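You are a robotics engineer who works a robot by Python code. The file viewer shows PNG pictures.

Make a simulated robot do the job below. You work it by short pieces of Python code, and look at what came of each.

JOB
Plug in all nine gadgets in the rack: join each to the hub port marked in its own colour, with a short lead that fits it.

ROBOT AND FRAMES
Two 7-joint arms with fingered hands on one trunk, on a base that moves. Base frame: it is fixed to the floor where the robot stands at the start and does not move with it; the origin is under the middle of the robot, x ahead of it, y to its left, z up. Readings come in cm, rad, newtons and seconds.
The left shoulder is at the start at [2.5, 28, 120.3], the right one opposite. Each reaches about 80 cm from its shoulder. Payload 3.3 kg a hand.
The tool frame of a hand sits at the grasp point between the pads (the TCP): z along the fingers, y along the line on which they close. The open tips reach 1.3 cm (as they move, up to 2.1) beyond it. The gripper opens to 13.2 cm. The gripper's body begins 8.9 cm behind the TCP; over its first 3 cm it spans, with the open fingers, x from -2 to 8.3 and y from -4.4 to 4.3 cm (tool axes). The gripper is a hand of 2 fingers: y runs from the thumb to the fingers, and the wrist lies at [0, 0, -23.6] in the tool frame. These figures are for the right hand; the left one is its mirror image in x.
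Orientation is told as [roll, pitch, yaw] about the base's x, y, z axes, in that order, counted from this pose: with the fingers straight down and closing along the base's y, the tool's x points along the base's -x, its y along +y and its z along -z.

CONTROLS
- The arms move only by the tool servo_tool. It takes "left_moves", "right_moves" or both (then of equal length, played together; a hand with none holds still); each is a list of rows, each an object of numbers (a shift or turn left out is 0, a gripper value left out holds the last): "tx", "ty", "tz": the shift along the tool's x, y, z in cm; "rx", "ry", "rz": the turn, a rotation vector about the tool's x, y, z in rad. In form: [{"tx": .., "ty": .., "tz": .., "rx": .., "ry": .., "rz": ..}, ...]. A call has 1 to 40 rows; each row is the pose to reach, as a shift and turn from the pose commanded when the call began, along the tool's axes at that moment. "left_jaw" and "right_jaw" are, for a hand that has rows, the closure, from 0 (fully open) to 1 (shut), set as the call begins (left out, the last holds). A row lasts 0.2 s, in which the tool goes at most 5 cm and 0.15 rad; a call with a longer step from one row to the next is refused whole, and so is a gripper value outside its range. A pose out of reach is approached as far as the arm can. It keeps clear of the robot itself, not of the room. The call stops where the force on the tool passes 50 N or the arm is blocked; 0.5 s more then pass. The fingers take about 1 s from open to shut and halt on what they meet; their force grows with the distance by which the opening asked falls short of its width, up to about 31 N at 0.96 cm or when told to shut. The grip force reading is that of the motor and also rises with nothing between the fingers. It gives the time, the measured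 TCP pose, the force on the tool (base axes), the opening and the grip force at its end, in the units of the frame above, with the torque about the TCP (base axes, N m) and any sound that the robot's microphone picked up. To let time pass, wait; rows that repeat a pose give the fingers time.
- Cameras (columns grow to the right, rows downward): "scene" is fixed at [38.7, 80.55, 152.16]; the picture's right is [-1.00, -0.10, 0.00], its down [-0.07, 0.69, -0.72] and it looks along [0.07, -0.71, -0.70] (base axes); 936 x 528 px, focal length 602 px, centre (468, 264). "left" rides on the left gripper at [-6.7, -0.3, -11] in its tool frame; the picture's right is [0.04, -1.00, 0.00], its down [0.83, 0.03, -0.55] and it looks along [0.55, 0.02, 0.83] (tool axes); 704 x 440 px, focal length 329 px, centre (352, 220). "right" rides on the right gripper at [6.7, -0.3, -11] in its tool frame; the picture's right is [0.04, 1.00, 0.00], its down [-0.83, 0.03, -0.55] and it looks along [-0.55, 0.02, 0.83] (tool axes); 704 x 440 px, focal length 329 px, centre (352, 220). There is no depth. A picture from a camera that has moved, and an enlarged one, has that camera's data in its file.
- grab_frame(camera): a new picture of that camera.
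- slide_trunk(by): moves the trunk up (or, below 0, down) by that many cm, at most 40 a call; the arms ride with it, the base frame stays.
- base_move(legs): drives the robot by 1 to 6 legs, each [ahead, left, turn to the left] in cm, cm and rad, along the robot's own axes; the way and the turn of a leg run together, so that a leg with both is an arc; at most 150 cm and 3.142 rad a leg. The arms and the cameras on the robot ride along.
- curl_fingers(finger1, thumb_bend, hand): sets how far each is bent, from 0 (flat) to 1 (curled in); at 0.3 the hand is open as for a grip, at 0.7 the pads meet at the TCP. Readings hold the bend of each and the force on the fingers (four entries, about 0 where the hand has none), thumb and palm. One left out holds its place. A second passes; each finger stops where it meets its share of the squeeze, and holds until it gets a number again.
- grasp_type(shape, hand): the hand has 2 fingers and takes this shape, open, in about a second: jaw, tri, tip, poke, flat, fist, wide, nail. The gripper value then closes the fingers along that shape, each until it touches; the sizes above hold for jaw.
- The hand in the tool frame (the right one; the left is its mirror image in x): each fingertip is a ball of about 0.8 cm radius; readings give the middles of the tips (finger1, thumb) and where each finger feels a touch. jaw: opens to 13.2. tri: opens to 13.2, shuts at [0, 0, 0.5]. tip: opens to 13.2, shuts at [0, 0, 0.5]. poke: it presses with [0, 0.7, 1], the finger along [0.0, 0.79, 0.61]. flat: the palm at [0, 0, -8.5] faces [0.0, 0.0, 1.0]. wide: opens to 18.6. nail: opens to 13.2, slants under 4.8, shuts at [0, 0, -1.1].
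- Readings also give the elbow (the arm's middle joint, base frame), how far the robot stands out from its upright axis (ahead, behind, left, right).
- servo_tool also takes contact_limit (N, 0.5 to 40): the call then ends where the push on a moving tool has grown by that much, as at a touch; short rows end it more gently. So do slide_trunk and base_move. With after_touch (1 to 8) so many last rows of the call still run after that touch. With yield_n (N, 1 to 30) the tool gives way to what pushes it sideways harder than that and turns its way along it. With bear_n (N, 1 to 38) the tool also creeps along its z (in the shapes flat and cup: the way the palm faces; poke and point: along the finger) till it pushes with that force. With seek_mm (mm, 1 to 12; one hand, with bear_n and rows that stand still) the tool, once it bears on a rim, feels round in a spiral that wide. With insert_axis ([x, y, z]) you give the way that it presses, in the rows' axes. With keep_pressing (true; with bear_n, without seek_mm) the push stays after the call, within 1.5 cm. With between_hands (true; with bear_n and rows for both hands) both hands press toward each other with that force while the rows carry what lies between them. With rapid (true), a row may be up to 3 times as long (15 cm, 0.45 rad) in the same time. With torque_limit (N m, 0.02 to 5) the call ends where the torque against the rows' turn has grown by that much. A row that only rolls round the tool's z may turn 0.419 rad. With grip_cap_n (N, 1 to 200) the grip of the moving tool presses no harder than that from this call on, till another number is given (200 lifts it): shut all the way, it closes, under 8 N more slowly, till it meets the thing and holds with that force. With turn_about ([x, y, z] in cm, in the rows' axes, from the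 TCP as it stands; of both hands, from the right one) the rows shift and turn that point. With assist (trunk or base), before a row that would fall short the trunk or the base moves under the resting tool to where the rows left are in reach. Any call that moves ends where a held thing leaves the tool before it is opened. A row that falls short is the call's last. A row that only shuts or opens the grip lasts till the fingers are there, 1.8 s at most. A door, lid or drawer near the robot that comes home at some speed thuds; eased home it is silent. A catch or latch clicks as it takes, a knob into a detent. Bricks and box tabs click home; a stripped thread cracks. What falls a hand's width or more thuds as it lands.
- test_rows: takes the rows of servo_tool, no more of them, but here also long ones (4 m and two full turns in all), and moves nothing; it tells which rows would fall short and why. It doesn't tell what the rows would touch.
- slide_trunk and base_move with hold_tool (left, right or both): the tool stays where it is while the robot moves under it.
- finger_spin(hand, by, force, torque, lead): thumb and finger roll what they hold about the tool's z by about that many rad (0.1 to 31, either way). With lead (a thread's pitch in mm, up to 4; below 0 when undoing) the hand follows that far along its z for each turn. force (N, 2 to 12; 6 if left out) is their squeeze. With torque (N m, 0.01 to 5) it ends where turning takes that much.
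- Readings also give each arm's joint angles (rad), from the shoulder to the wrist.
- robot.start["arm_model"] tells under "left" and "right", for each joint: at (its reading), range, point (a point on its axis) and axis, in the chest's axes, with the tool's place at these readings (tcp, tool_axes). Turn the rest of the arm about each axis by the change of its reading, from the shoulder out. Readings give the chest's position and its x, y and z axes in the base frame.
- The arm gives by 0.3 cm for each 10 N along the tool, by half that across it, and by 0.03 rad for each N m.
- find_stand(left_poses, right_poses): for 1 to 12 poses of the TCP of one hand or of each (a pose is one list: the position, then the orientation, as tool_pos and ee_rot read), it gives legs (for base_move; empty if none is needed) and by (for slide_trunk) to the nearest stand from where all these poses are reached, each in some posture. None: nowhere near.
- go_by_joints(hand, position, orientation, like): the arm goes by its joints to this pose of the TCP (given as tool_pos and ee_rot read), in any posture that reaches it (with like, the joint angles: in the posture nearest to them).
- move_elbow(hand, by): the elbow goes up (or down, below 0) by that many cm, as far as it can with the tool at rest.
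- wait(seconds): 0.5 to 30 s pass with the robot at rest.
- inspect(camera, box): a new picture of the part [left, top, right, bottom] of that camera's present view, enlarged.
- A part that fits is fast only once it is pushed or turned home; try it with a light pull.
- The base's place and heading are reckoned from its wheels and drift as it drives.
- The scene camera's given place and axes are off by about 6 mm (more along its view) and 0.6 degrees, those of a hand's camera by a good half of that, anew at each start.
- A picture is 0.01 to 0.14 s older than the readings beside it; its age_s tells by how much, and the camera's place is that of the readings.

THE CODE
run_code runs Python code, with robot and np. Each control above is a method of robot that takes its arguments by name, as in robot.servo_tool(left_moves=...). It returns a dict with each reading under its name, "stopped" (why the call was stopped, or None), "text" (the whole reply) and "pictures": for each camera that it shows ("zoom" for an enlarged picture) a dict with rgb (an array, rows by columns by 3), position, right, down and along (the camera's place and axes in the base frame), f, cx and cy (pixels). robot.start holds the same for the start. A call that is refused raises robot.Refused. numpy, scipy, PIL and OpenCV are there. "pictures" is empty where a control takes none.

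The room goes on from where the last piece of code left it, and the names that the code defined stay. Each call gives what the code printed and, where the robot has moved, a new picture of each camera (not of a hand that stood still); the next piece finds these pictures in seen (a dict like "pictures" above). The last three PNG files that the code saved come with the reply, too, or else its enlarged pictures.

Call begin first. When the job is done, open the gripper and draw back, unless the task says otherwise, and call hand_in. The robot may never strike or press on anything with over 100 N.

Request:
begin()

```text
The code runs in /workdir/runs/start0.
clock: 0.0
left_tool_pos: [29.66, 28.37, 120.59]
left_ee_rot: [-0.002, 0.002, -0.001]
left_wrist_force: [0.6, 0.4, 0.0]
left_moment: [0.04, 0.0, -0.01]
left_finger_gap: 13.18
left_gripper_force: 0.0
left_shape: jaw
left_bend: [0.3, 0.3]
left_finger forces: [0.0, 0.1, 0.1, 0.1, 0.0, 0.0]
left_fingertips: [[0.05, 7.33, 0.5], [0.03, -7.51, 0.45]]
left_joint angles: [2.936, 0.466, -2.283, 1.834, -1.461, 1.091, -2.162]
left_elbow: [10.35, 39.1, 146.16]
right_tool_pos: [28.34, -0.9, 118.32]
right_ee_rot: [-0.001, -0.001, -0.001]
right_wrist_force: [0.1, 0.4, 0.8]
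right_moment: [-0.01, 0.0, -0.02]
right_finger_gap: 13.19
right_gripper_force: 0.0
right_shape: jaw
right_bend: [0.3, 0.3]
right_finger forces: [0.0, 0.0, 0.0, 0.0, 0.1, 0.0]
right_fingertips: [[-0.02, 7.39, 0.53], [0.02, -7.35, 0.61]]
right_joint angles: [2.616, -0.171, -1.728, 1.372, -1.463, 1.051, 1.518]
right_elbow: [17.56, -20.48, 144.09]
trunk travel left (down, up): [-48.5, 27.6]
robot x, y, heading: [0.05, -0.33, -0.004]
stands out: [38.8, 28.0, 46.5, 33.9]
chest position: [0.81, 0.29, 120.36]
chest axes: [[0.9997, 0.0, -0.026], [0.0, 1.0, -0.0013], [0.026, 0.0013, 0.9997]]
at 0 s; pictures: scene, right, left
```

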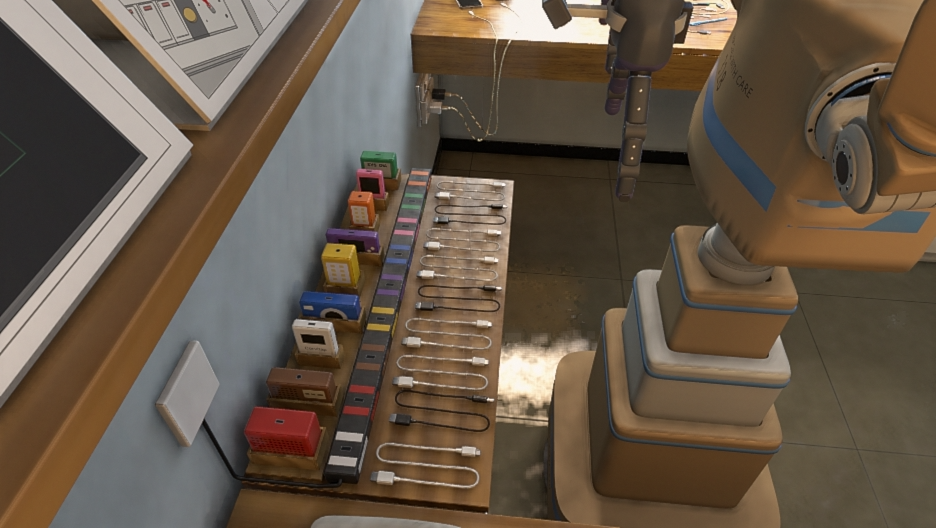

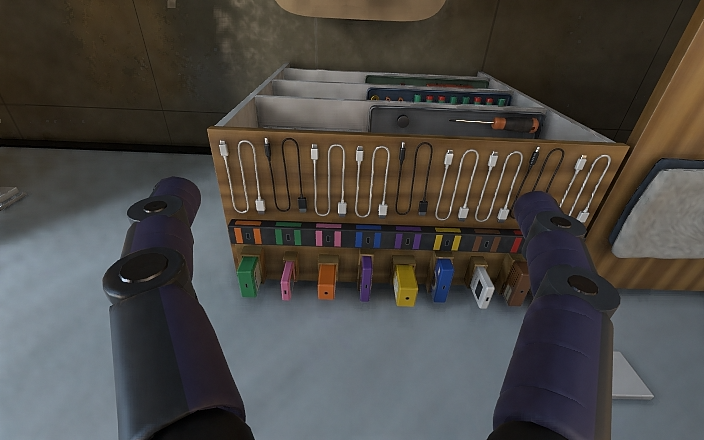

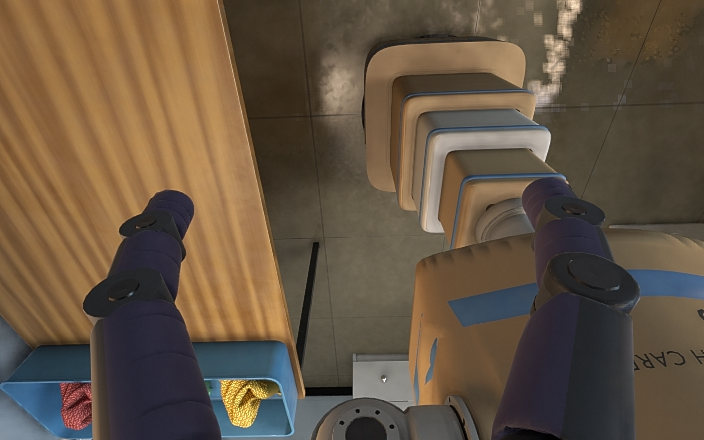

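```python
import numpy as np, json
from PIL import Image
print(robot.start.keys())
for k,v in robot.start['pictures'].items():
    print(k, {a:(b if a!='rgb' else b.shape) for a,b in v.items()})
print(json.dumps(robot.start['arm_model'],default=lambda x: np.round(x,3).tolist()))
robot.inspect(camera='scene', box=[230,330,520,520])
robot.inspect(camera='scene', box=[280,140,530,340])
robot.inspect(camera='right', box=[200,120,420,320])
```

```text
dict_keys(['stopped', 'text', 'clock', 'left_tool_pos', 'left_ee_rot', 'left_wrist_force', 'left_moment', 'left_finger_gap', 'left_gripper_force', 'left_shape', 'left_bend', 'left_finger forces', 'left_fingertips', 'left_joint angles', 'left_elbow', 'right_tool_pos', 'right_ee_rot', 'right_wrist_force', 'right_moment', 'right_finger_gap', 'right_gripper_force', 'right_shape', 'right_bend', 'right_finger forces', 'right_fingertips', 'right_joint angles', 'right_elbow', 'trunk travel left (down, up)', 'robot x, y, heading', 'stands out', 'chest position', 'chest axes', 'pictures', 'arm_model'])
scene {'position': array([ 38.7 ,  80.55, 152.16]), 'right': array([-0.9953, -0.097 ,  0.    ]), 'down': array([-0.0677,  0.6947, -0.7161]), 'along': array([ 0.0695, -0.7128, -0.698 ]), 'f': 601.7, 'cx': 468.0, 'cy': 264.0, 'age_s': 0.04, 'rgb': (528, 936, 3)}
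right {'position': array([ 21.58,  -1.36, 129.42]), 'right': array([-0.0401,  0.9992, -0.0022]), 'down': array([0.8325, 0.0347, 0.5528]), 'along': array([ 0.5525,  0.0204, -0.8333]), 'f': 328.6, 'cx': 352.0, 'cy': 220.0, 'age_s': 0.025, 'rgb': (440, 704, 3)}
left {'position': array([ 36.34,  28.14, 131.83]), 'right': array([-4.020e-02, -9.992e-01,  6.000e-04]), 'down': array([-0.8319,  0.0338,  0.5539]), 'along': array([-0.5535,  0.0217, -0.8326]), 'f': 328.6, 'cx': 352.0, 'cy': 220.0, 'age_s': 0.04, 'rgb': (440, 704, 3)}
{"left": {"at": [2.93617, 0.46618, -2.28254, 1.83434, -1.46119, 1.09101, -2.16299], "range": [[-1.15192, 2.96706], [-0.40143, 2.56563], [-2.56563, 2.56563], [0.03491, 2.51327], [-1.46608, 1.46608], [-2.00713, 2.00713], [-3.00197, 3.00197]], "point": [[1.68, 21.26, 0.12], [1.68, 27.86, 0.13], [3.25, 31.78, 7.77], [8.92, 39.0, 26.19], [22.55, 24.48, 28.06], [27.85, 27.99, 24.94], [28.0, 28.0, 19.44]], "axis": [[0.0, -1.0, -0.0013], [-0.9795, -0.0003, 0.2013], [-0.1798, -0.4483, -0.8756], [0.6826, 0.5841, -0.4393], [-0.3582, -0.2565, -0.8977], [-0.5585, 0.8294, -0.0142], [-0.0276, -0.0016, 0.9996]], "slides": [false, false, false, false, false, false, false], "tcp": [28.5, 28.03, 1.32], "tool_axes": [[-0.9996, -0.0007, -0.0276], [-0.0008, 1.0, 0.0015], [0.0276, 0.0016, -0.9996]]}, "right": {"at": [2.61677, -0.17052, -1.727, 1.37235, -1.46171, 1.05104, 1.51896], "range": [[-1.15192, 2.96706], [-0.40143, 2.56563], [-2.56563, 2.56563], [0.03491, 2.51327], [-1.46608, 1.46608], [-2.00713, 2.00713], [-3.00197, 3.00197]], "point": [[1.68, -21.57, 0.06], [1.68, -28.18, 0.05], [5.98, -26.71, 7.52], [16.14, -20.51, 24.3], [20.39, -1.03, 25.83], [26.62, -1.34, 22.49], [26.77, -1.33, 16.99]], "axis": [[0.0, -1.0, -0.0013], [0.8667, 0.0007, -0.4988], [0.4915, 0.1686, 0.8544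], [-0.8693, 0.1527, 0.47], [0.4718, -0.0267, 0.8813], [0.0516, 0.9987, 0.0027], [0.0277, 0.0012, -0.9996]], "slides": [false, false, false, false, false, false, false], "tcp": [27.28, -1.31, -1.14], "tool_axes": [[-0.9996, -0.0002, -0.0277], [-0.0002, 1.0, 0.0012], [0.0277, 0.0012, -0.9996]]}}
at 0 s; pictures: 002_zoom.png, 003_zoom.png, 004_zoom.png
```

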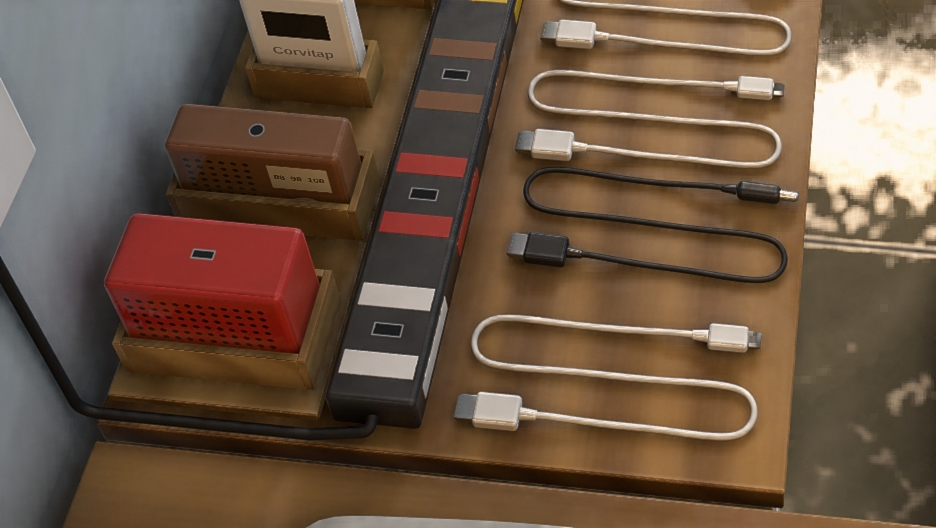

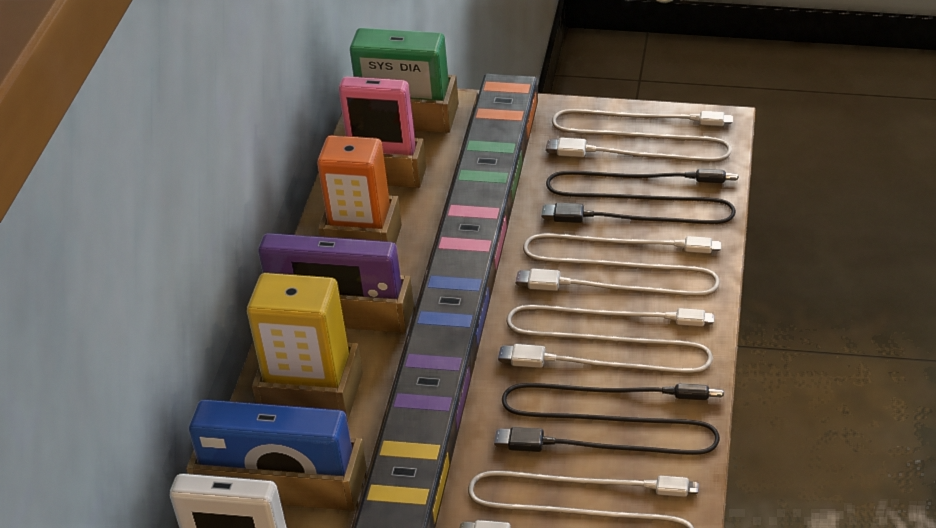

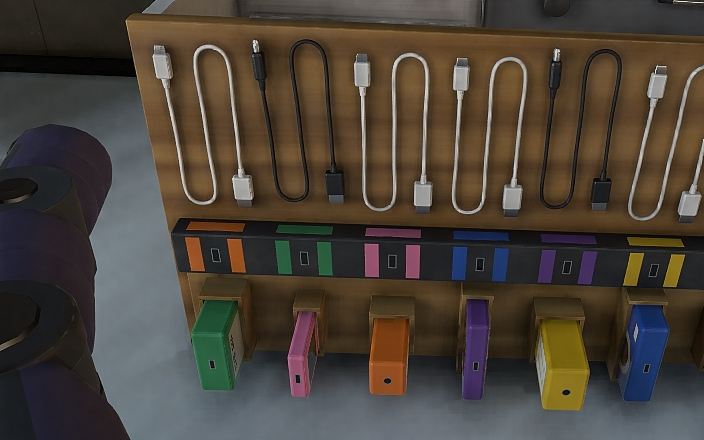

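```python
from scipy.spatial.transform import Rotation as Rot
import cv2, time
np.set_printoptions(precision=3, suppress=True, linewidth=160)
def ray(p,u,v):
    d=np.array(p['along'])+np.array(p['right'])*(u-p['cx'])/p['f']+np.array(p['down'])*(v-p['cy'])/p['f']
    return np.array(p['position'],float), d/np.linalg.norm(d)
def onz(p,u,v,z):
    o,d=ray(p,u,v); return o+d*(z-o[2])/d[2]
def proj(p,X):
    d=np.array(X,float)-p['position']; z=d@p['along']
    return np.array([p['cx']+p['f']*(d@p['right'])/z, p['cy']+p['f']*(d@p['down'])/z])
def tri(obs):
    A=np.zeros((3,3));b=np.zeros(3);rs=[]
    for p,u,v in obs:
        o,d=ray(p,u,v);M=np.eye(3)-np.outer(d,d);A+=M;b+=M@o;rs.append((o,M))
    X=np.linalg.solve(A,b)
    return X,[round(float(np.linalg.norm(M@(X-o))),3) for o,M in rs]
z1=robot.inspect(camera='scene', box=[280,140,530,340])['pictures']['zoom']
z2=robot.inspect(camera='right', box=[200,120,420,320])['pictures']['zoom']
print({a:b for a,b in z1.items() if a!='rgb'})
for n,a,b in [('hub orange',(503,100),(216,255)),('hub green',(487,161),(305,258)),('hub pink',(470,228),(392,261)),('hub blue',(450,300),(480,264)),('hub purple',(428,381),(567,267)),('hub yellow',(404,471),(654,270)),
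 ('green',(396,39),(212,364)),('pink',(373,82),(296,378)),('orange',(349,148),(388,381)),('purple',(326,244),(475,366)),('yellow',(291,292),(566,392)),('blue',(266,417),(646,368)),
 ('corner',(755,108),(127,16)),('plugA1',(572,147),(243,187)),('plugC1',(712,118),(162,67))]:
    print(n,*tri([(z1,*a),(z2,*b)]))
```

```text
{'position': array([ 38.7 ,  80.55, 152.16]), 'right': array([-0.995, -0.097,  0.   ]), 'down': array([-0.068,  0.695, -0.716]), 'along': array([ 0.07 , -0.713, -0.698]), 'f': 1588.6, 'cx': 634.3, 'cy': 327.4, 'age_s': 0.04}
hub orange [ 59.157 -19.584  78.521] [0.569, 0.569]
hub green [ 59.172 -11.896  78.498] [0.571, 0.571]
hub pink [59.201 -4.321 78.404] [0.613, 0.613]
hub blue [59.218  3.364 78.473] [0.559, 0.559]
hub purple [59.265 11.026 78.444] [0.546, 0.546]
hub yellow [59.27  18.722 78.469] [0.535, 0.535]
green [ 67.054 -19.58   83.731] [0.579, 0.579]
pink [ 67.067 -12.096  85.054] [0.584, 0.584]
orange [67.048 -4.245 85.098] [0.584, 0.584]
purple [67.181  3.296 82.868] [0.581, 0.581]
yellow [67.156 10.997 85.651] [0.581, 0.581]
blue [67.214 18.63  82.474] [0.553, 0.553]
corner [ 39.499 -24.604  75.258] [0.449, 0.449]
plugA1 [ 53.542 -17.172  76.169] [0.603, 0.603]
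plugC1 [ 43.013 -22.305  75.89 ] [0.654, 0.654]
at 0 s; pictures: 005_zoom.png, 006_zoom.png
```

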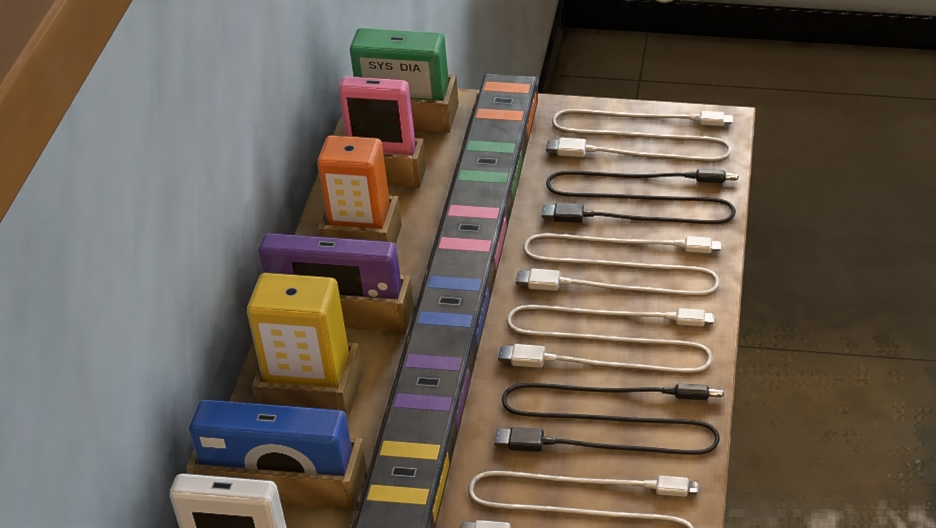

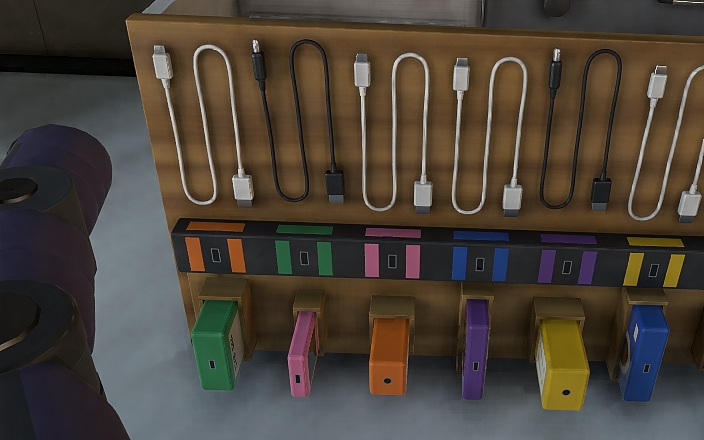

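```python
R0=np.diag([-1.,1,-1])
def e2R(e): return Rot.from_euler('xyz',e).as_matrix()@R0
def R2e(R): return Rot.from_matrix(R@R0).as_euler('xyz')
def Rax(z,y):
    z=np.array(z,float);z/=np.linalg.norm(z);y=np.array(y,float);y-=z*(y@z);y/=np.linalg.norm(y)
    return np.column_stack([np.cross(y,z),y,z])
S={'last':robot.start}
def pose(h,r=None):
    r=r or S['last']; return np.array(r[h+'_tool_pos'],float), e2R(r[h+'_ee_rot'])
def P6(p,R): return [float(x) for x in list(p)+list(R2e(R))]
sc=robot.start['pictures']['scene']
# shelf edge rays for some heights
for z in (115,125,135):
    print(z,[onz(sc,u,v,z) for u,v in [(0,492),(215,195),(360,0)]])
print('table corner back', onz(sc,240,484,75), onz(sc,490,508,75), 'cab',onz(sc,243,490,85),onz(sc,560,522,85))
print('base front', onz(sc,548,430,20),onz(sc,553,370,25))
s=np.sin(np.radians(30));c=np.cos(np.radians(30))
tests={'pickA':([53.5,-17,76],Rax([c,0,-s],[0,-1,0])),'pickA2':([53.5,-17,76],Rax([s,0,-c],[0,1,0])),
'pickC':([43,-22,76],Rax([-c,0,-s],[0,1,0])),'pickC2':([43,-22,76],Rax([-s,0,-c],[0,-1,0])),
'insH':([59,-12,81],Rax([0,s,-c],[1,0,0])),'insH2':([59,-12,81],Rax([0,s,-c],[-1,0,0])),
'insG':([67,-19,87],Rax([0,s,-c],[1,0,0])),'insG2':([67,-19,87],Rax([0,s,-c],[-1,0,0])),'look':([52,-10,90],R0)}
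for k,(p,R) in tests.items():
    r=robot.find_stand(right_poses=[P6(p,R)])
    print(k,r['text'])
```

```text
115 [array([ 70.058,  66.208, 115.   ]), array([ 68.612,  35.196, 115.   ]), array([ 65.602, -16.288, 115.   ])]
125 [array([ 61.619,  70.068, 125.   ]), array([ 60.563,  47.401, 125.   ]), array([ 58.362,   9.771, 125.   ])]
135 [array([ 53.181,  73.927, 135.   ]), array([ 52.513,  59.606, 135.   ]), array([ 51.123,  35.831, 135.   ])]
table corner back [72.616 46.622 75.   ] [39.141 46.62  75.   ] cab [67.611 51.685 85.   ] [31.235 51.833 85.   ]
base front [26.672  1.741 20.   ] [ 25.889 -12.661  25.   ]
pickA legs: []
by: -10.0
pickA2 legs: []
by: -10.0
pickC legs: [[7.5, 0.0, 0.0], [0.0, 0.0, 0.524]]
by: -10.0
pickC2 legs: [[7.5, 0.0, 0.0]]
by: -20.0
insH legs: [[7.5, 0.0, 0.0], [0.0, 0.0, 0.262]]
by: -10.0
insH2 legs: [[7.5, 0.0, 0.0], [0.0, 0.0, 0.262]]
by: -10.0
insG legs: [[7.5, 0.0, 0.0], [0.0, 0.0, 0.524]]
by: -10.0
insG2 legs: [[7.5, 0.0, 0.0], [0.0, 0.0, 0.524]]
by: -10.0
look legs: [[7.5, 7.5, 0.0]]
by: 0.0
at 0 s; pictures: scene
```

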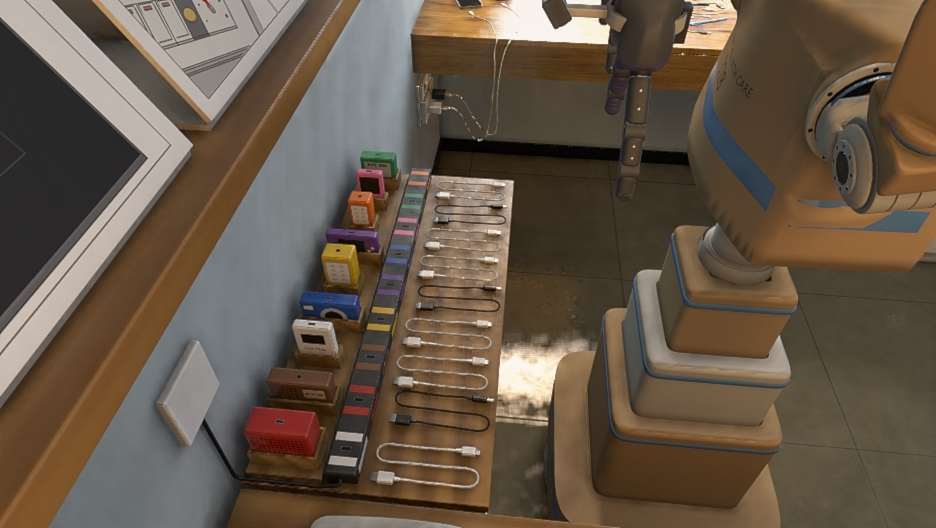

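```python
CMD={h:pose(h) for h in ('left','right')}
def rows_to(h,targets,step=3.0,rstep=0.12,hold=0,start=None):
    p0,Rr0=start or CMD[h]; rows=[];pp,RR=p0,Rr0
    for p,R in targets:
        p=np.array(p,float)
        rv=Rot.from_matrix(RR.T@R).as_rotvec()
        n=max(1,int(np.ceil(max(np.linalg.norm(p-pp)/step,np.linalg.norm(rv)/rstep)-1e-9)))
        for i in range(1,n+1):
            pi=pp+(p-pp)*i/n;Ri=RR@Rot.from_rotvec(rv*i/n).as_matrix()
            t=Rr0.T@(pi-p0);r=Rot.from_matrix(Rr0.T@Ri).as_rotvec()
            rows.append(dict(zip(['tx','ty','tz','rx','ry','rz'],[float(x) for x in list(t)+list(r)])))
        pp,RR=p,R
    rows+= [rows[-1]]*hold
    return rows
def brief(r,h):
    print(h,'pos',np.array(r[h+'_tool_pos']),'rot',np.array(r[h+'_ee_rot']),'F',r[h+'_wrist_force'],'M',r[h+'_moment'],'gap',r[h+'_finger_gap'],'gf',r[h+'_gripper_force'],'q',np.round(r[h+'_joint angles'],2),'stop:',r['stopped'])
def upd(r):
    S['last']=r; return r
def mv(h,p=None,R=None,step=3.0,rstep=0.12,hold=0,jaw=None,quiet=False,**kw):
    p=CMD[h][0] if p is None else np.array(p,float); R=CMD[h][1] if R is None else R
    rows=rows_to(h,[(p,R)],step,rstep,hold)
    a={h+'_moves':rows}
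    if jaw is not None:a[h+'_jaw']=float(jaw)
    r=upd(robot.servo_tool(**a,**kw))
    pm,Rm=pose(h)
    if r['stopped'] or np.linalg.norm(pm-p)>0.6: CMD[h]=(pm,Rm); print('!!',r['stopped'],r['text'][-400:])
    else: CMD[h]=(p,R)
    if not quiet: brief(r,h)
    return r
def grab(c):
    return robot.grab_frame(camera=c)['pictures'][c]
Rl=e2R([0,-0.9,0])
print(robot.test_rows(right_moves=rows_to('right',[([40,-5,120],Rl)]))['text'])
r=mv('right',[40,-5,120],Rl)
print(r['text'])
```

```text
right hand would fall short: row 7, 8 (row 7: the arm would meet the robot's body; short by 1.6 cm and 0.105 rad; the last pose is in reach with the trunk moved by 5.0 cm; with assist the robot looks for a place from which the rows are in reach)
right fingertips at the last pose, as now bent (base frame): [[40.3, 2.2, 119.7], [40.3, -12.6, 119.7]]
!! None arm can: row 7 (row 7: the arm would meet the robot's body; short by 1.6 cm and 0.105 rad)
right joints allow a turn about the tool's z of: [1.047, -0.175]
trunk travel left (down, up): [-48.5, 27.6]
robot x, y, heading: [0.05, -0.33, -0.004]
stands out: [38.8, 28.0, 46.5, 33.2]
chest position: [0.79, 0.26, 120.31]
chest axes: [[0.9997, 0.0, -0.0259], [0.0, 1.0, -0.0011], [0.0259, 0.0011, 0.9997]]
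right pos [ 36.98  -4.19 119.61] rot [-0.003 -0.673  0.002] F [0.1, -0.6, 0.2] M [-0.04, 0.0, 0.04] gap 13.19 gf 0.1 q [ 2.68 -0.02 -1.65  1.88 -1.36  0.36  1.92] stop: None
clock: 2.6
left_tool_pos: [29.66, 28.39, 120.61]
left_ee_rot: [-0.002, 0.002, -0.001]
left_wrist_force: [-0.5, 0.2, 0.1]
left_moment: [-0.01, 0.01, 0.0]
left_finger_gap: 13.18
left_gripper_force: 0.2
left_shape: jaw
left_bend: [0.3, 0.3]
left_finger forces: [0.0, 0.0, 0.0, 0.1, 0.1, 0.0]
left_fingertips: [[0.05, 7.33, 0.5], [0.03, -7.51, 0.45]]
left_joint angles: [2.937, 0.464, -2.286, 1.829, -1.464, 1.094, -2.171]
left_elbow: [10.35, 39.1, 146.16]
right_tool_pos: [36.98, -4.19, 119.61]
right_ee_rot: [-0.003, -0.673, 0.002]
right_wrist_force: [0.1, -0.6, 0.2]
right_moment: [-0.04, 0.0, 0.04]
right_finger_gap: 13.19
right_gripper_force: 0.1
right_shape: jaw
right_bend: [0.3, 0.3]
right_finger forces: [0.1, 0.1, 0.0, 0.1, 0.1, 0.0]
right_fingertips: [[-0.02, 7.39, 0.53], [0.02, -7.35, 0.61]]
right_joint angles: [2.681, -0.017, -1.646, 1.881, -1.363, 0.365, 1.92]
right_elbow: [15.96, -24.7, 146.01]
right hand out of reach, approached as far as the arm can: row 7 (row 7: the arm would meet the robot's body; short by 1.6 cm and 0.105 rad)
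right joints allow a turn about the tool's z of: [1.047, -0.175]
trunk travel left (down, up): [-48.5, 27.6]
robot x, y, heading: [0.05, -0.33, -0.004]
stands out: [38.8, 28.0, 46.5, 33.2]
chest position: [0.79, 0.26, 120.31]
chest axes: [[0.9997, 0.0, -0.0259], [0.0, 1.0, -0.0011], [0.0259, 0.0011, 0.9997]]
at 3 s; pictures: scene, right
```

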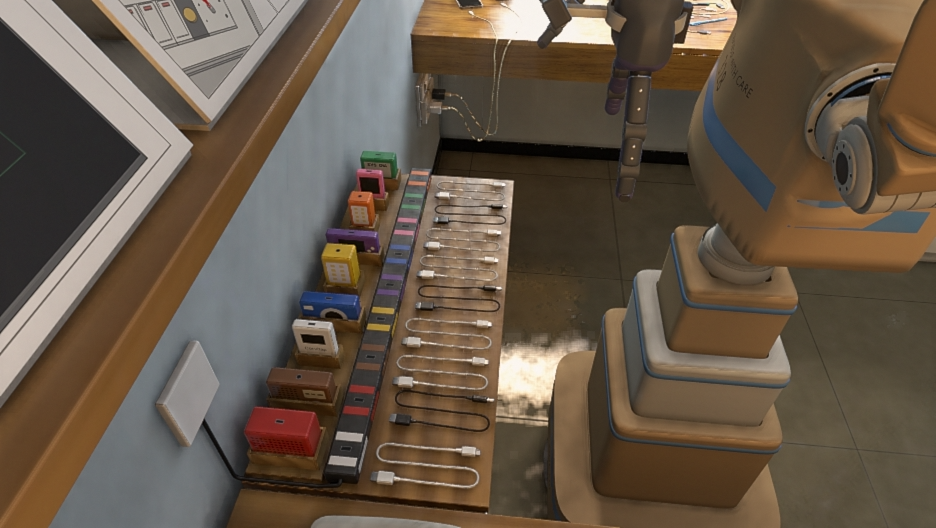

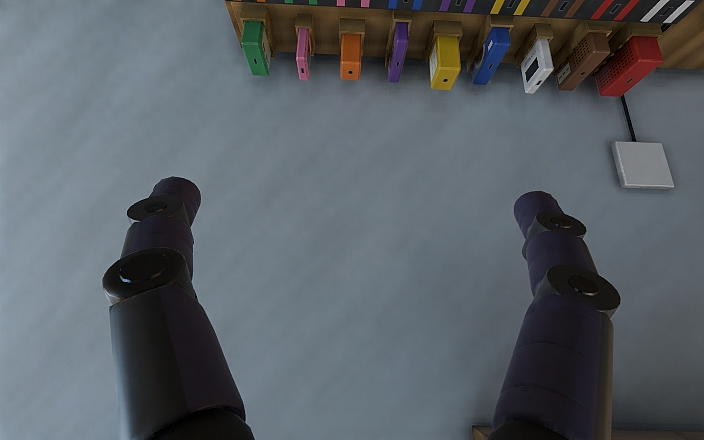

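```python
pr=seen['right'];ps=seen['scene']
print(tri([(pr,613,143),(ps,190,340)]), tri([(pr,623,97),(ps,236,478)]), tri([(pr,634,142),(ps,203,421)]))
def onx(p,u,v,x):
    o,d=ray(p,u,v); return o+d*(x-o[0])/d[0]
for x in (73,70,65,60,55): print(x,onx(pr,473,426,x),onx(pr,700,432,x),onx(ps,0,492,x),onx(ps,360,0,x))
am=robot.start['arm_model']
def fk(h,q,full=False):
    m=am[h];T=np.eye(4);pts=[]
    for i in range(7):
        a=np.array(m['axis'][i]);a=a/np.linalg.norm(a);p=np.array(m['point'][i])
        pts.append(T[:3,:3]@p+T[:3,3])
        Ri=Rot.from_rotvec(a*(q[i]-m['at'][i])).as_matrix();Ti=np.eye(4);Ti[:3,:3]=Ri;Ti[:3,3]=p-Ri@p;T=T@Ti
    P=T[:3,:3]@np.array(m['tcp'])+T[:3,3];R=T[:3,:3]@np.array(m['tool_axes']).T
    return (P,R,pts) if full else (P,R)
r=S['last'];C=np.array(r['chest axes']).T;cp=np.array(r['chest position'])
P,R=fk('right',r['right_joint angles']);print(C@P+cp,R2e(C@R))
P,R=fk('left',r['left_joint angles']);print(C@P+cp,R2e(C@R))
for h in ('right','left'):
    P,R,pts=fk(h,np.zeros(7),True);print(P,R,np.array(pts))
```

```text
(array([74.045, 40.04 , 94.715]), [2.297, 2.297]) (array([72.846, 47.357, 80.91 ]), [2.013, 2.013]) (array([73.374, 46.322, 91.27 ]), [0.889, 0.889])
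73 [ 73.     13.121 135.983] [ 73.     43.289 136.089] [ 73.     64.863 111.513] [ 73.    -42.921 104.78 ]
70 [ 70.     12.033 135.247] [ 70.     40.33  135.347] [ 70.     66.235 115.068] [ 70.    -32.122 108.924]
65 [ 65.     10.219 134.02 ] [ 65.     35.399 134.108] [ 65.     68.521 120.993] [ 65.    -14.123 115.831]
60 [ 60.      8.405 132.793] [ 60.     30.467 132.87 ] [ 60.     70.808 126.919] [ 60.      3.876 122.738]
55 [ 55.      6.591 131.566] [ 55.     25.535 131.632] [ 55.     73.095 132.844] [ 55.     21.874 129.644]
[ 36.584  -4.162 119.946] [-0.001 -0.677  0.001]
[ 29.335  28.315 120.94 ] [-0.001 -0.001  0.   ]
[  1.891 -28.09  -79.576] [[ 0.     1.     0.003]
 [ 1.    -0.     0.001]
 [ 0.001  0.003 -1.   ]] [[  1.68  -21.57    0.06 ]
 [  1.679 -28.18    0.053]
 [  1.7   -28.173  -8.691]
 [  4.594 -28.146 -29.059]
 [  1.813 -28.118 -48.862]
 [  1.828 -28.112 -55.937]
 [  1.845 -28.107 -61.439]]
[  1.902  27.969 -79.498] [[-0.     1.     0.003]
 [ 1.     0.     0.001]
 [ 0.001  0.003 -1.   ]] [[  1.68   21.26    0.12 ]
 [  1.68   27.86    0.127]
 [  1.703  27.878  -8.602]
 [  4.592  27.907 -28.979]
 [  1.812  27.93  -48.788]
 [  1.834  27.943 -55.869]
 [  1.85   27.947 -61.371]]
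at 3 s; pictures: none, as the robot has not moved
```

```python
def sync():
    for h in ('left','right'): CMD[h]=pose(h)
def body(r): print({k:r[k] for k in ['trunk travel left (down, up)','robot x, y, heading','stands out','chest position','chest axes']})
mv('right',[32,-3,118.5],e2R([0,-0.1,0]))
r=upd(robot.slide_trunk(by=-10));sync();body(r);brief(r,'right');brief(r,'left')
r=upd(robot.base_move(legs=[[7,0,0]]));sync();body(r);brief(r,'right');brief(r,'left')
```

```text
right pos [ 31.77  -3.06 118.54] rot [-0.001 -0.099  0.001] F [0.1, 0.2, 0.1] M [0.04, 0.0, -0.01] gap 13.19 gf 0.0 q [ 2.7  -0.1  -1.88  1.48 -1.23  1.03  1.61] stop: None
{'trunk travel left (down, up)': [-38.5, 37.6], 'robot x, y, heading': [0.05, -0.33, -0.004], 'stands out': [39.2, 28.0, 46.8, 33.6], 'chest position': [1.56, 0.16, 110.25], 'chest axes': [[0.9981, -0.0001, -0.0615], [0.0, 1.0, -0.0012], [0.0615, 0.0012, 0.9981]]}
right pos [ 31.89  -2.95 108.72] rot [ 0.003 -0.1    0.002] F [0.3, 0.0, 1.3] M [-0.01, 0.01, -0.02] gap 13.19 gf 0.1 q [ 2.65 -0.1  -1.72  1.44 -1.46  0.93  1.52] stop: None
left pos [ 29.99  28.29 110.16] rot [-0.003  0.01   0.   ] F [0.8, 1.2, 0.0] M [0.0, -0.01, -0.04] gap 13.18 gf 0.1 q [ 2.97  0.48 -2.27  1.86 -1.46  1.09 -2.15] stop: None
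{'trunk travel left (down, up)': [-38.5, 37.6], 'robot x, y, heading': [7.03, -0.05, 0.001], 'stands out': [39.2, 28.3, 46.8, 33.6], 'chest position': [8.34, 0.13, 110.17], 'chest axes': [[0.9981, 0.0006, -0.0615], [-0.0006, 1.0, -0.0012], [0.0615, 0.0012, 0.9981]]}
right pos [ 38.75  -3.05 108.67] rot [ 0.003 -0.1    0.004] F [1.0, -0.1, 0.0] M [0.01, -0.02, 0.0] gap 13.19 gf 0.1 q [ 2.64 -0.1  -1.72  1.44 -1.46  0.93  1.52] stop: None
left pos [ 36.77  28.24 110.21] rot [-0.001  0.012  0.   ] F [-0.2, -0.3, 0.0] M [-0.04, 0.02, 0.02] gap 13.18 gf 0.1 q [ 2.97  0.48 -2.27  1.85 -1.46  1.09 -2.15] stop: None
at 8 s; pictures: scene, right, left
```

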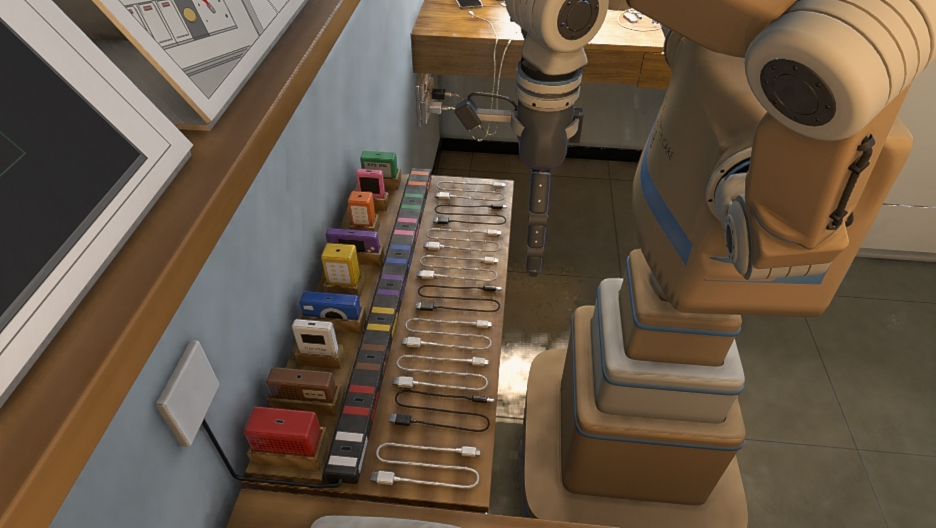

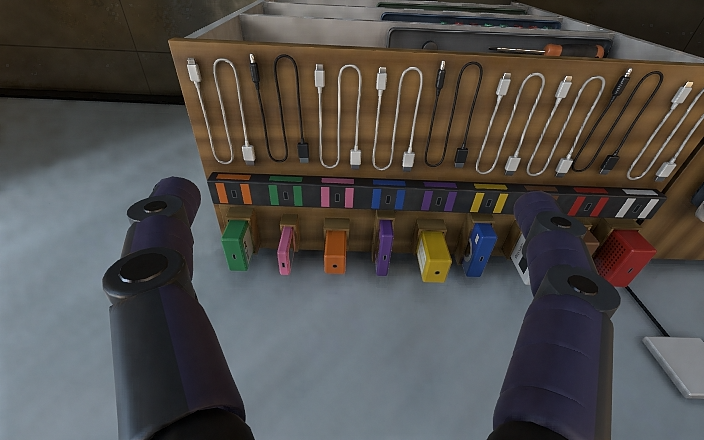

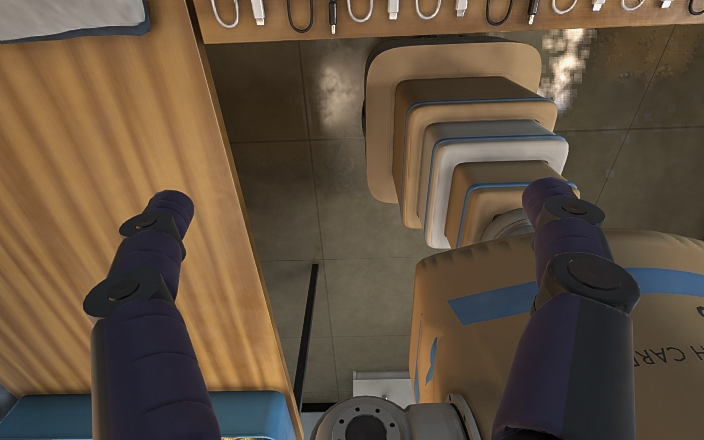

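```python
def test(h,targets,**k):
    t=robot.test_rows(**{h+'_moves':rows_to(h,targets,**k)})['text'];print(t);return t
t=test('right',[([50,-12,88],R0)])
if 'short' not in t: mv('right',[50,-12,88],R0)
```

```text
every row is in reach
right fingertips at the last pose, as now bent (base frame): [[50.0, -4.5, 87.4], [50.0, -19.3, 87.4]]
right pos [ 49.99 -11.99  87.98] rot [-0.003  0.004 -0.002] F [0.0, 0.3, 0.1] M [-0.01, 0.05, 0.01] gap 13.19 gf 0.0 q [ 2.18  0.06 -2.15  1.5  -1.07  0.58  1.43] stop: None
at 10 s; pictures: scene, right
```

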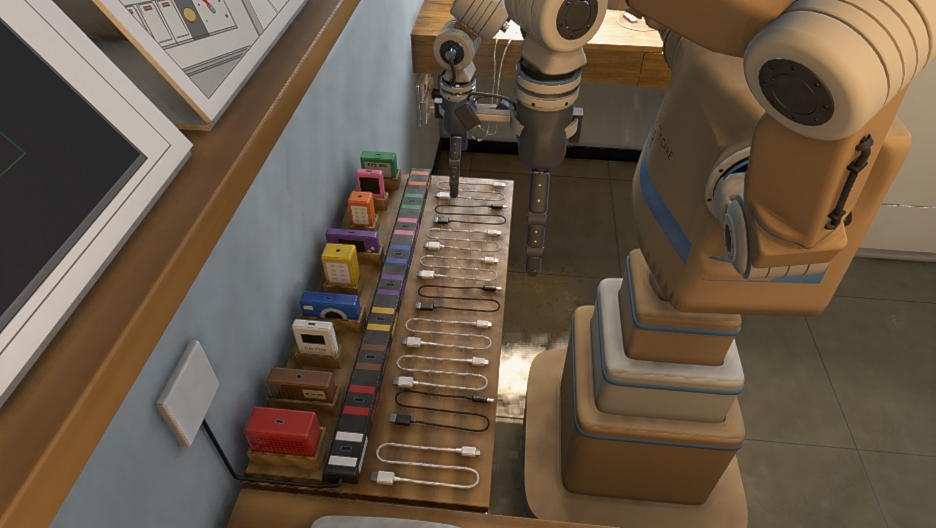

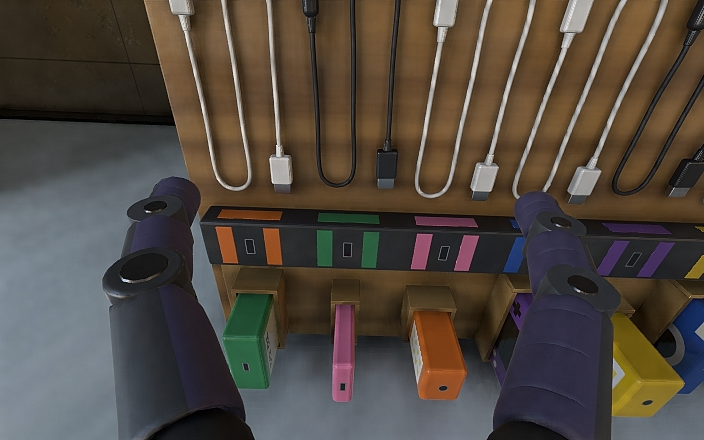

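```python
def zoom(c,box): return robot.inspect(camera=c,box=[float(x) for x in box])['pictures']['zoom']
V={}
V['a']=seen['right']
V['a1']=zoom('right',[250,130,420,210])
V['a2']=zoom('right',[220,210,400,290])
V['a3']=zoom('right',[220,335,460,410])
```

```text
at 10 s; pictures: 027_zoom.png, 028_zoom.png, 029_zoom.png
```

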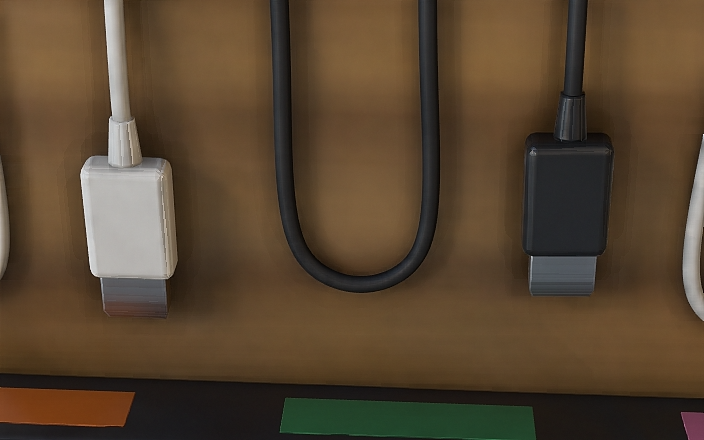

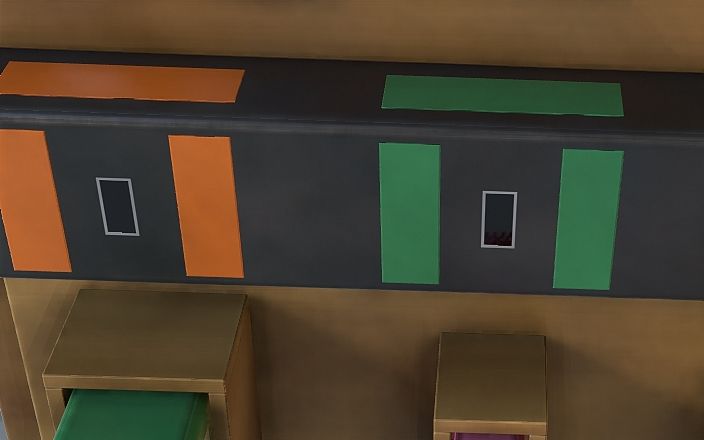

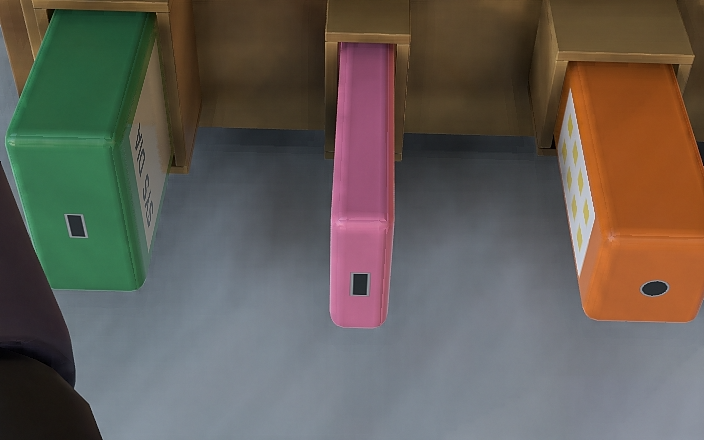

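```python
t=test('right',[([42,-12,86],R0)])
if 'short' not in t: mv('right',[42,-12,86],R0)
V['b']=grab('right')
V['b1']=zoom('right',[130,50,330,170])
V['b2']=zoom('right',[420,50,620,170])
```

```text
every row is in reach
right fingertips at the last pose, as now bent (base frame): [[42.0, -4.5, 85.4], [42.0, -19.3, 85.4]]
right pos [ 42.09 -11.98  85.94] rot [-0.004 -0.004 -0.002] F [-0.1, -0.4, -0.3] M [-0.03, 0.05, -0.02] gap 13.19 gf 0.0 q [ 2.18  0.17 -2.03  1.93 -1.06  0.38  1.74] stop: None
at 11 s; pictures: scene, right, 033_zoom.png, 034_zoom.png
```

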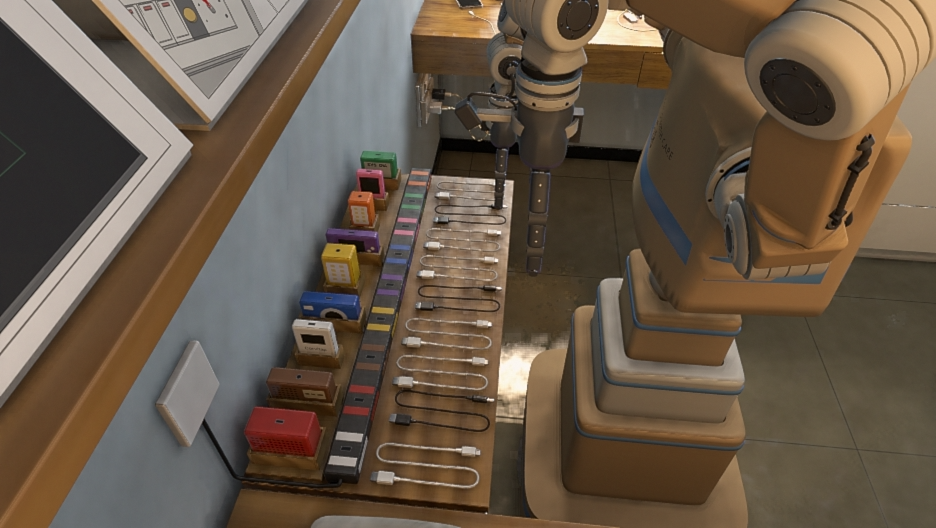

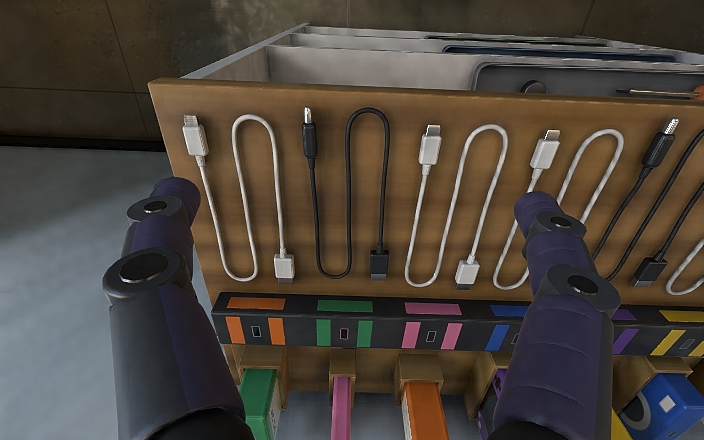

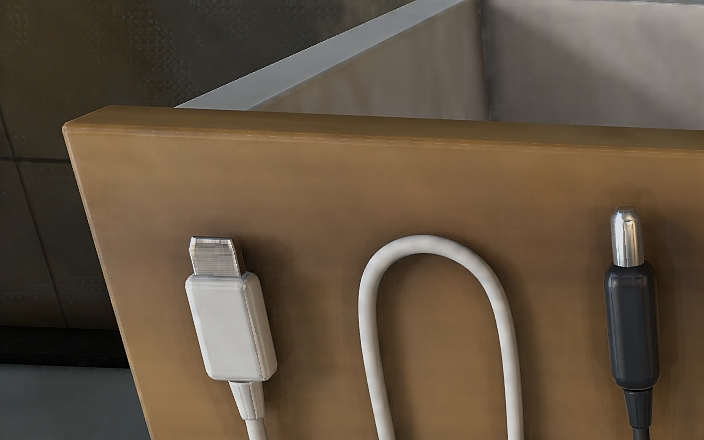

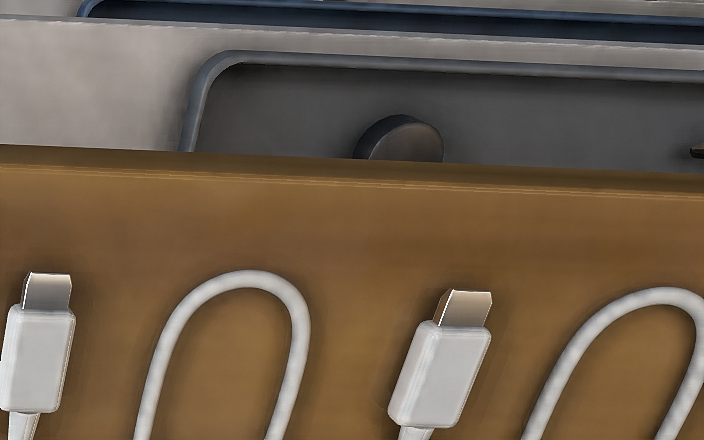

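```python
def save(name,imgs,cols=None,scale=1):
    imgs=[np.array(i['rgb'] if isinstance(i,dict) else i) for i in imgs]
    cols=cols or len(imgs);H=max(i.shape[0] for i in imgs);W=max(i.shape[1] for i in imgs)
    n=int(np.ceil(len(imgs)/cols));o=np.zeros((H*n,W*cols,3),np.uint8)
    for k,i in enumerate(imgs):o[k//cols*H:k//cols*H+i.shape[0],k%cols*W:k%cols*W+i.shape[1]]=i
    if scale!=1:o=cv2.resize(o,None,fx=scale,fy=scale,interpolation=cv2.INTER_AREA)
    Image.fromarray(o).save(name+'.png')
Rl=e2R([0,0,-np.pi/2])
t=test('left',[([42,28,104],Rl)])
Rl2=e2R([0,0,np.pi/2])
t=test('left',[([42,28,104],Rl2)])
```

```text
left hand would fall short: row 10, 11, 12, 13, 14 (row 10: joint 1, 3, 7 at its end (1 is at the shoulder); short by 0.2 cm and 0.052 rad; another posture of the arm reaches the last pose; with assist the robot looks for a place from which the rows are in reach)
left fingertips at the last pose, as now bent (base frame): [[49.4, 28.0, 103.6], [34.5, 27.9, 103.6]]
every row is in reach
left fingertips at the last pose, as now bent (base frame): [[34.6, 27.9, 103.6], [49.5, 28.0, 103.6]]
at 11 s; pictures: scene
```

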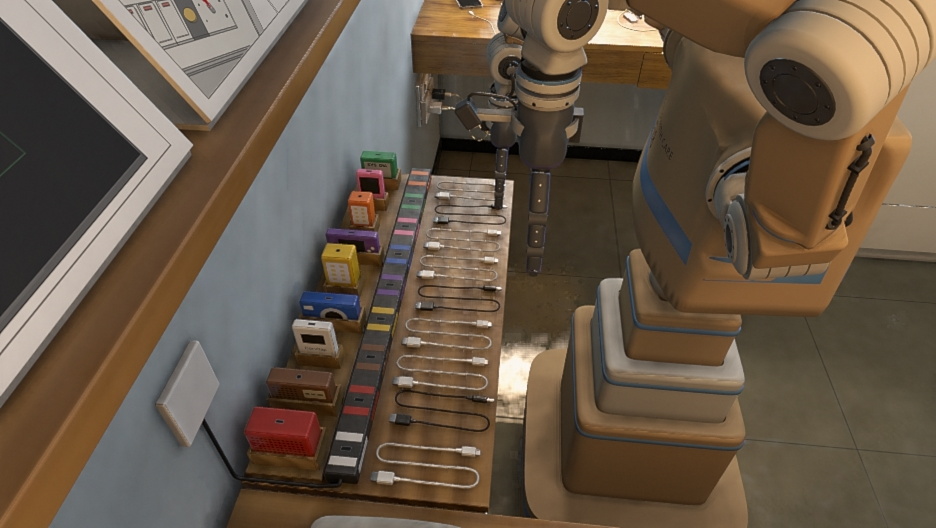

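```python
Rl2=e2R([0,0,np.pi/2])
mv('left',[42,28,104],Rl2)
Rl3=Rot.from_rotvec([0.6,0,0]).as_matrix()@Rl2
t=test('left',[([44,38,106],Rl3)])
if 'short' not in t: mv('left',[44,38,106],Rl3)
ims=[];ims2=[]
def handshot(h):
    p,R=pose(h);c=proj(sc,p-R[:,2]*7)
    return zoom('scene',[c[0]-110,c[1]-110,c[0]+110,c[1]+110])
r=mv('left',jaw=0.88,hold=5);print(r['left_fingertips'],r['left_bend']);ims.append(handshot('left'));ims2.append(grab('left'))
r=upd(robot.grasp_type(shape='nail',hand='left'))
r=mv('left',jaw=0.88,hold=5);print(r['left_fingertips'],r['left_bend']);ims.append(handshot('left'));ims2.append(grab('left'))
save('a',ims);save('b',ims2)
```

```text
left pos [ 42.14  28.05 103.97] rot [0.001 0.001 1.57 ] F [-0.6, -0.6, -0.4] M [0.01, 0.0, 0.0] gap 13.18 gf 0.1 q [ 2.72  0.52 -2.21  1.85 -1.36  0.86 -0.47] stop: None
every row is in reach
left fingertips at the last pose, as now bent (base frame): [[36.6, 38.2, 105.7], [51.5, 38.2, 105.7]]
left pos [ 43.89  38.05 105.69] rot [-0.01  -0.597  1.575] F [0.9, -0.3, -0.2] M [0.01, 0.04, -0.01] gap 13.18 gf 0.1 q [ 2.77  0.13 -2.57  1.8  -1.44  0.72 -0.66] stop: None
left pos [ 43.89  38.03 105.68] rot [-0.009 -0.597  1.575] F [0.1, -0.1, 0.3] M [0.01, -0.02, -0.01] gap 1.68 gf 0.1 q [ 2.77  0.13 -2.57  1.8  -1.44  0.72 -0.66] stop: None
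[[0.09, 1.63, 0.53], [0.0, -1.64, 0.39]] [0.65, 0.65]
left pos [ 43.88  38.03 105.68] rot [-0.009 -0.597  1.575] F [0.4, 0.9, 0.3] M [-0.01, -0.01, -0.01] gap 1.56 gf 0.0 q [ 2.77  0.13 -2.57  1.8  -1.44  0.72 -0.66] stop: None
[[0.03, 1.65, -1.09], [-0.02, -1.62, -1.08]] [0.71, 0.55]
at 24 s; pictures: scene, left, a.png, b.png
```

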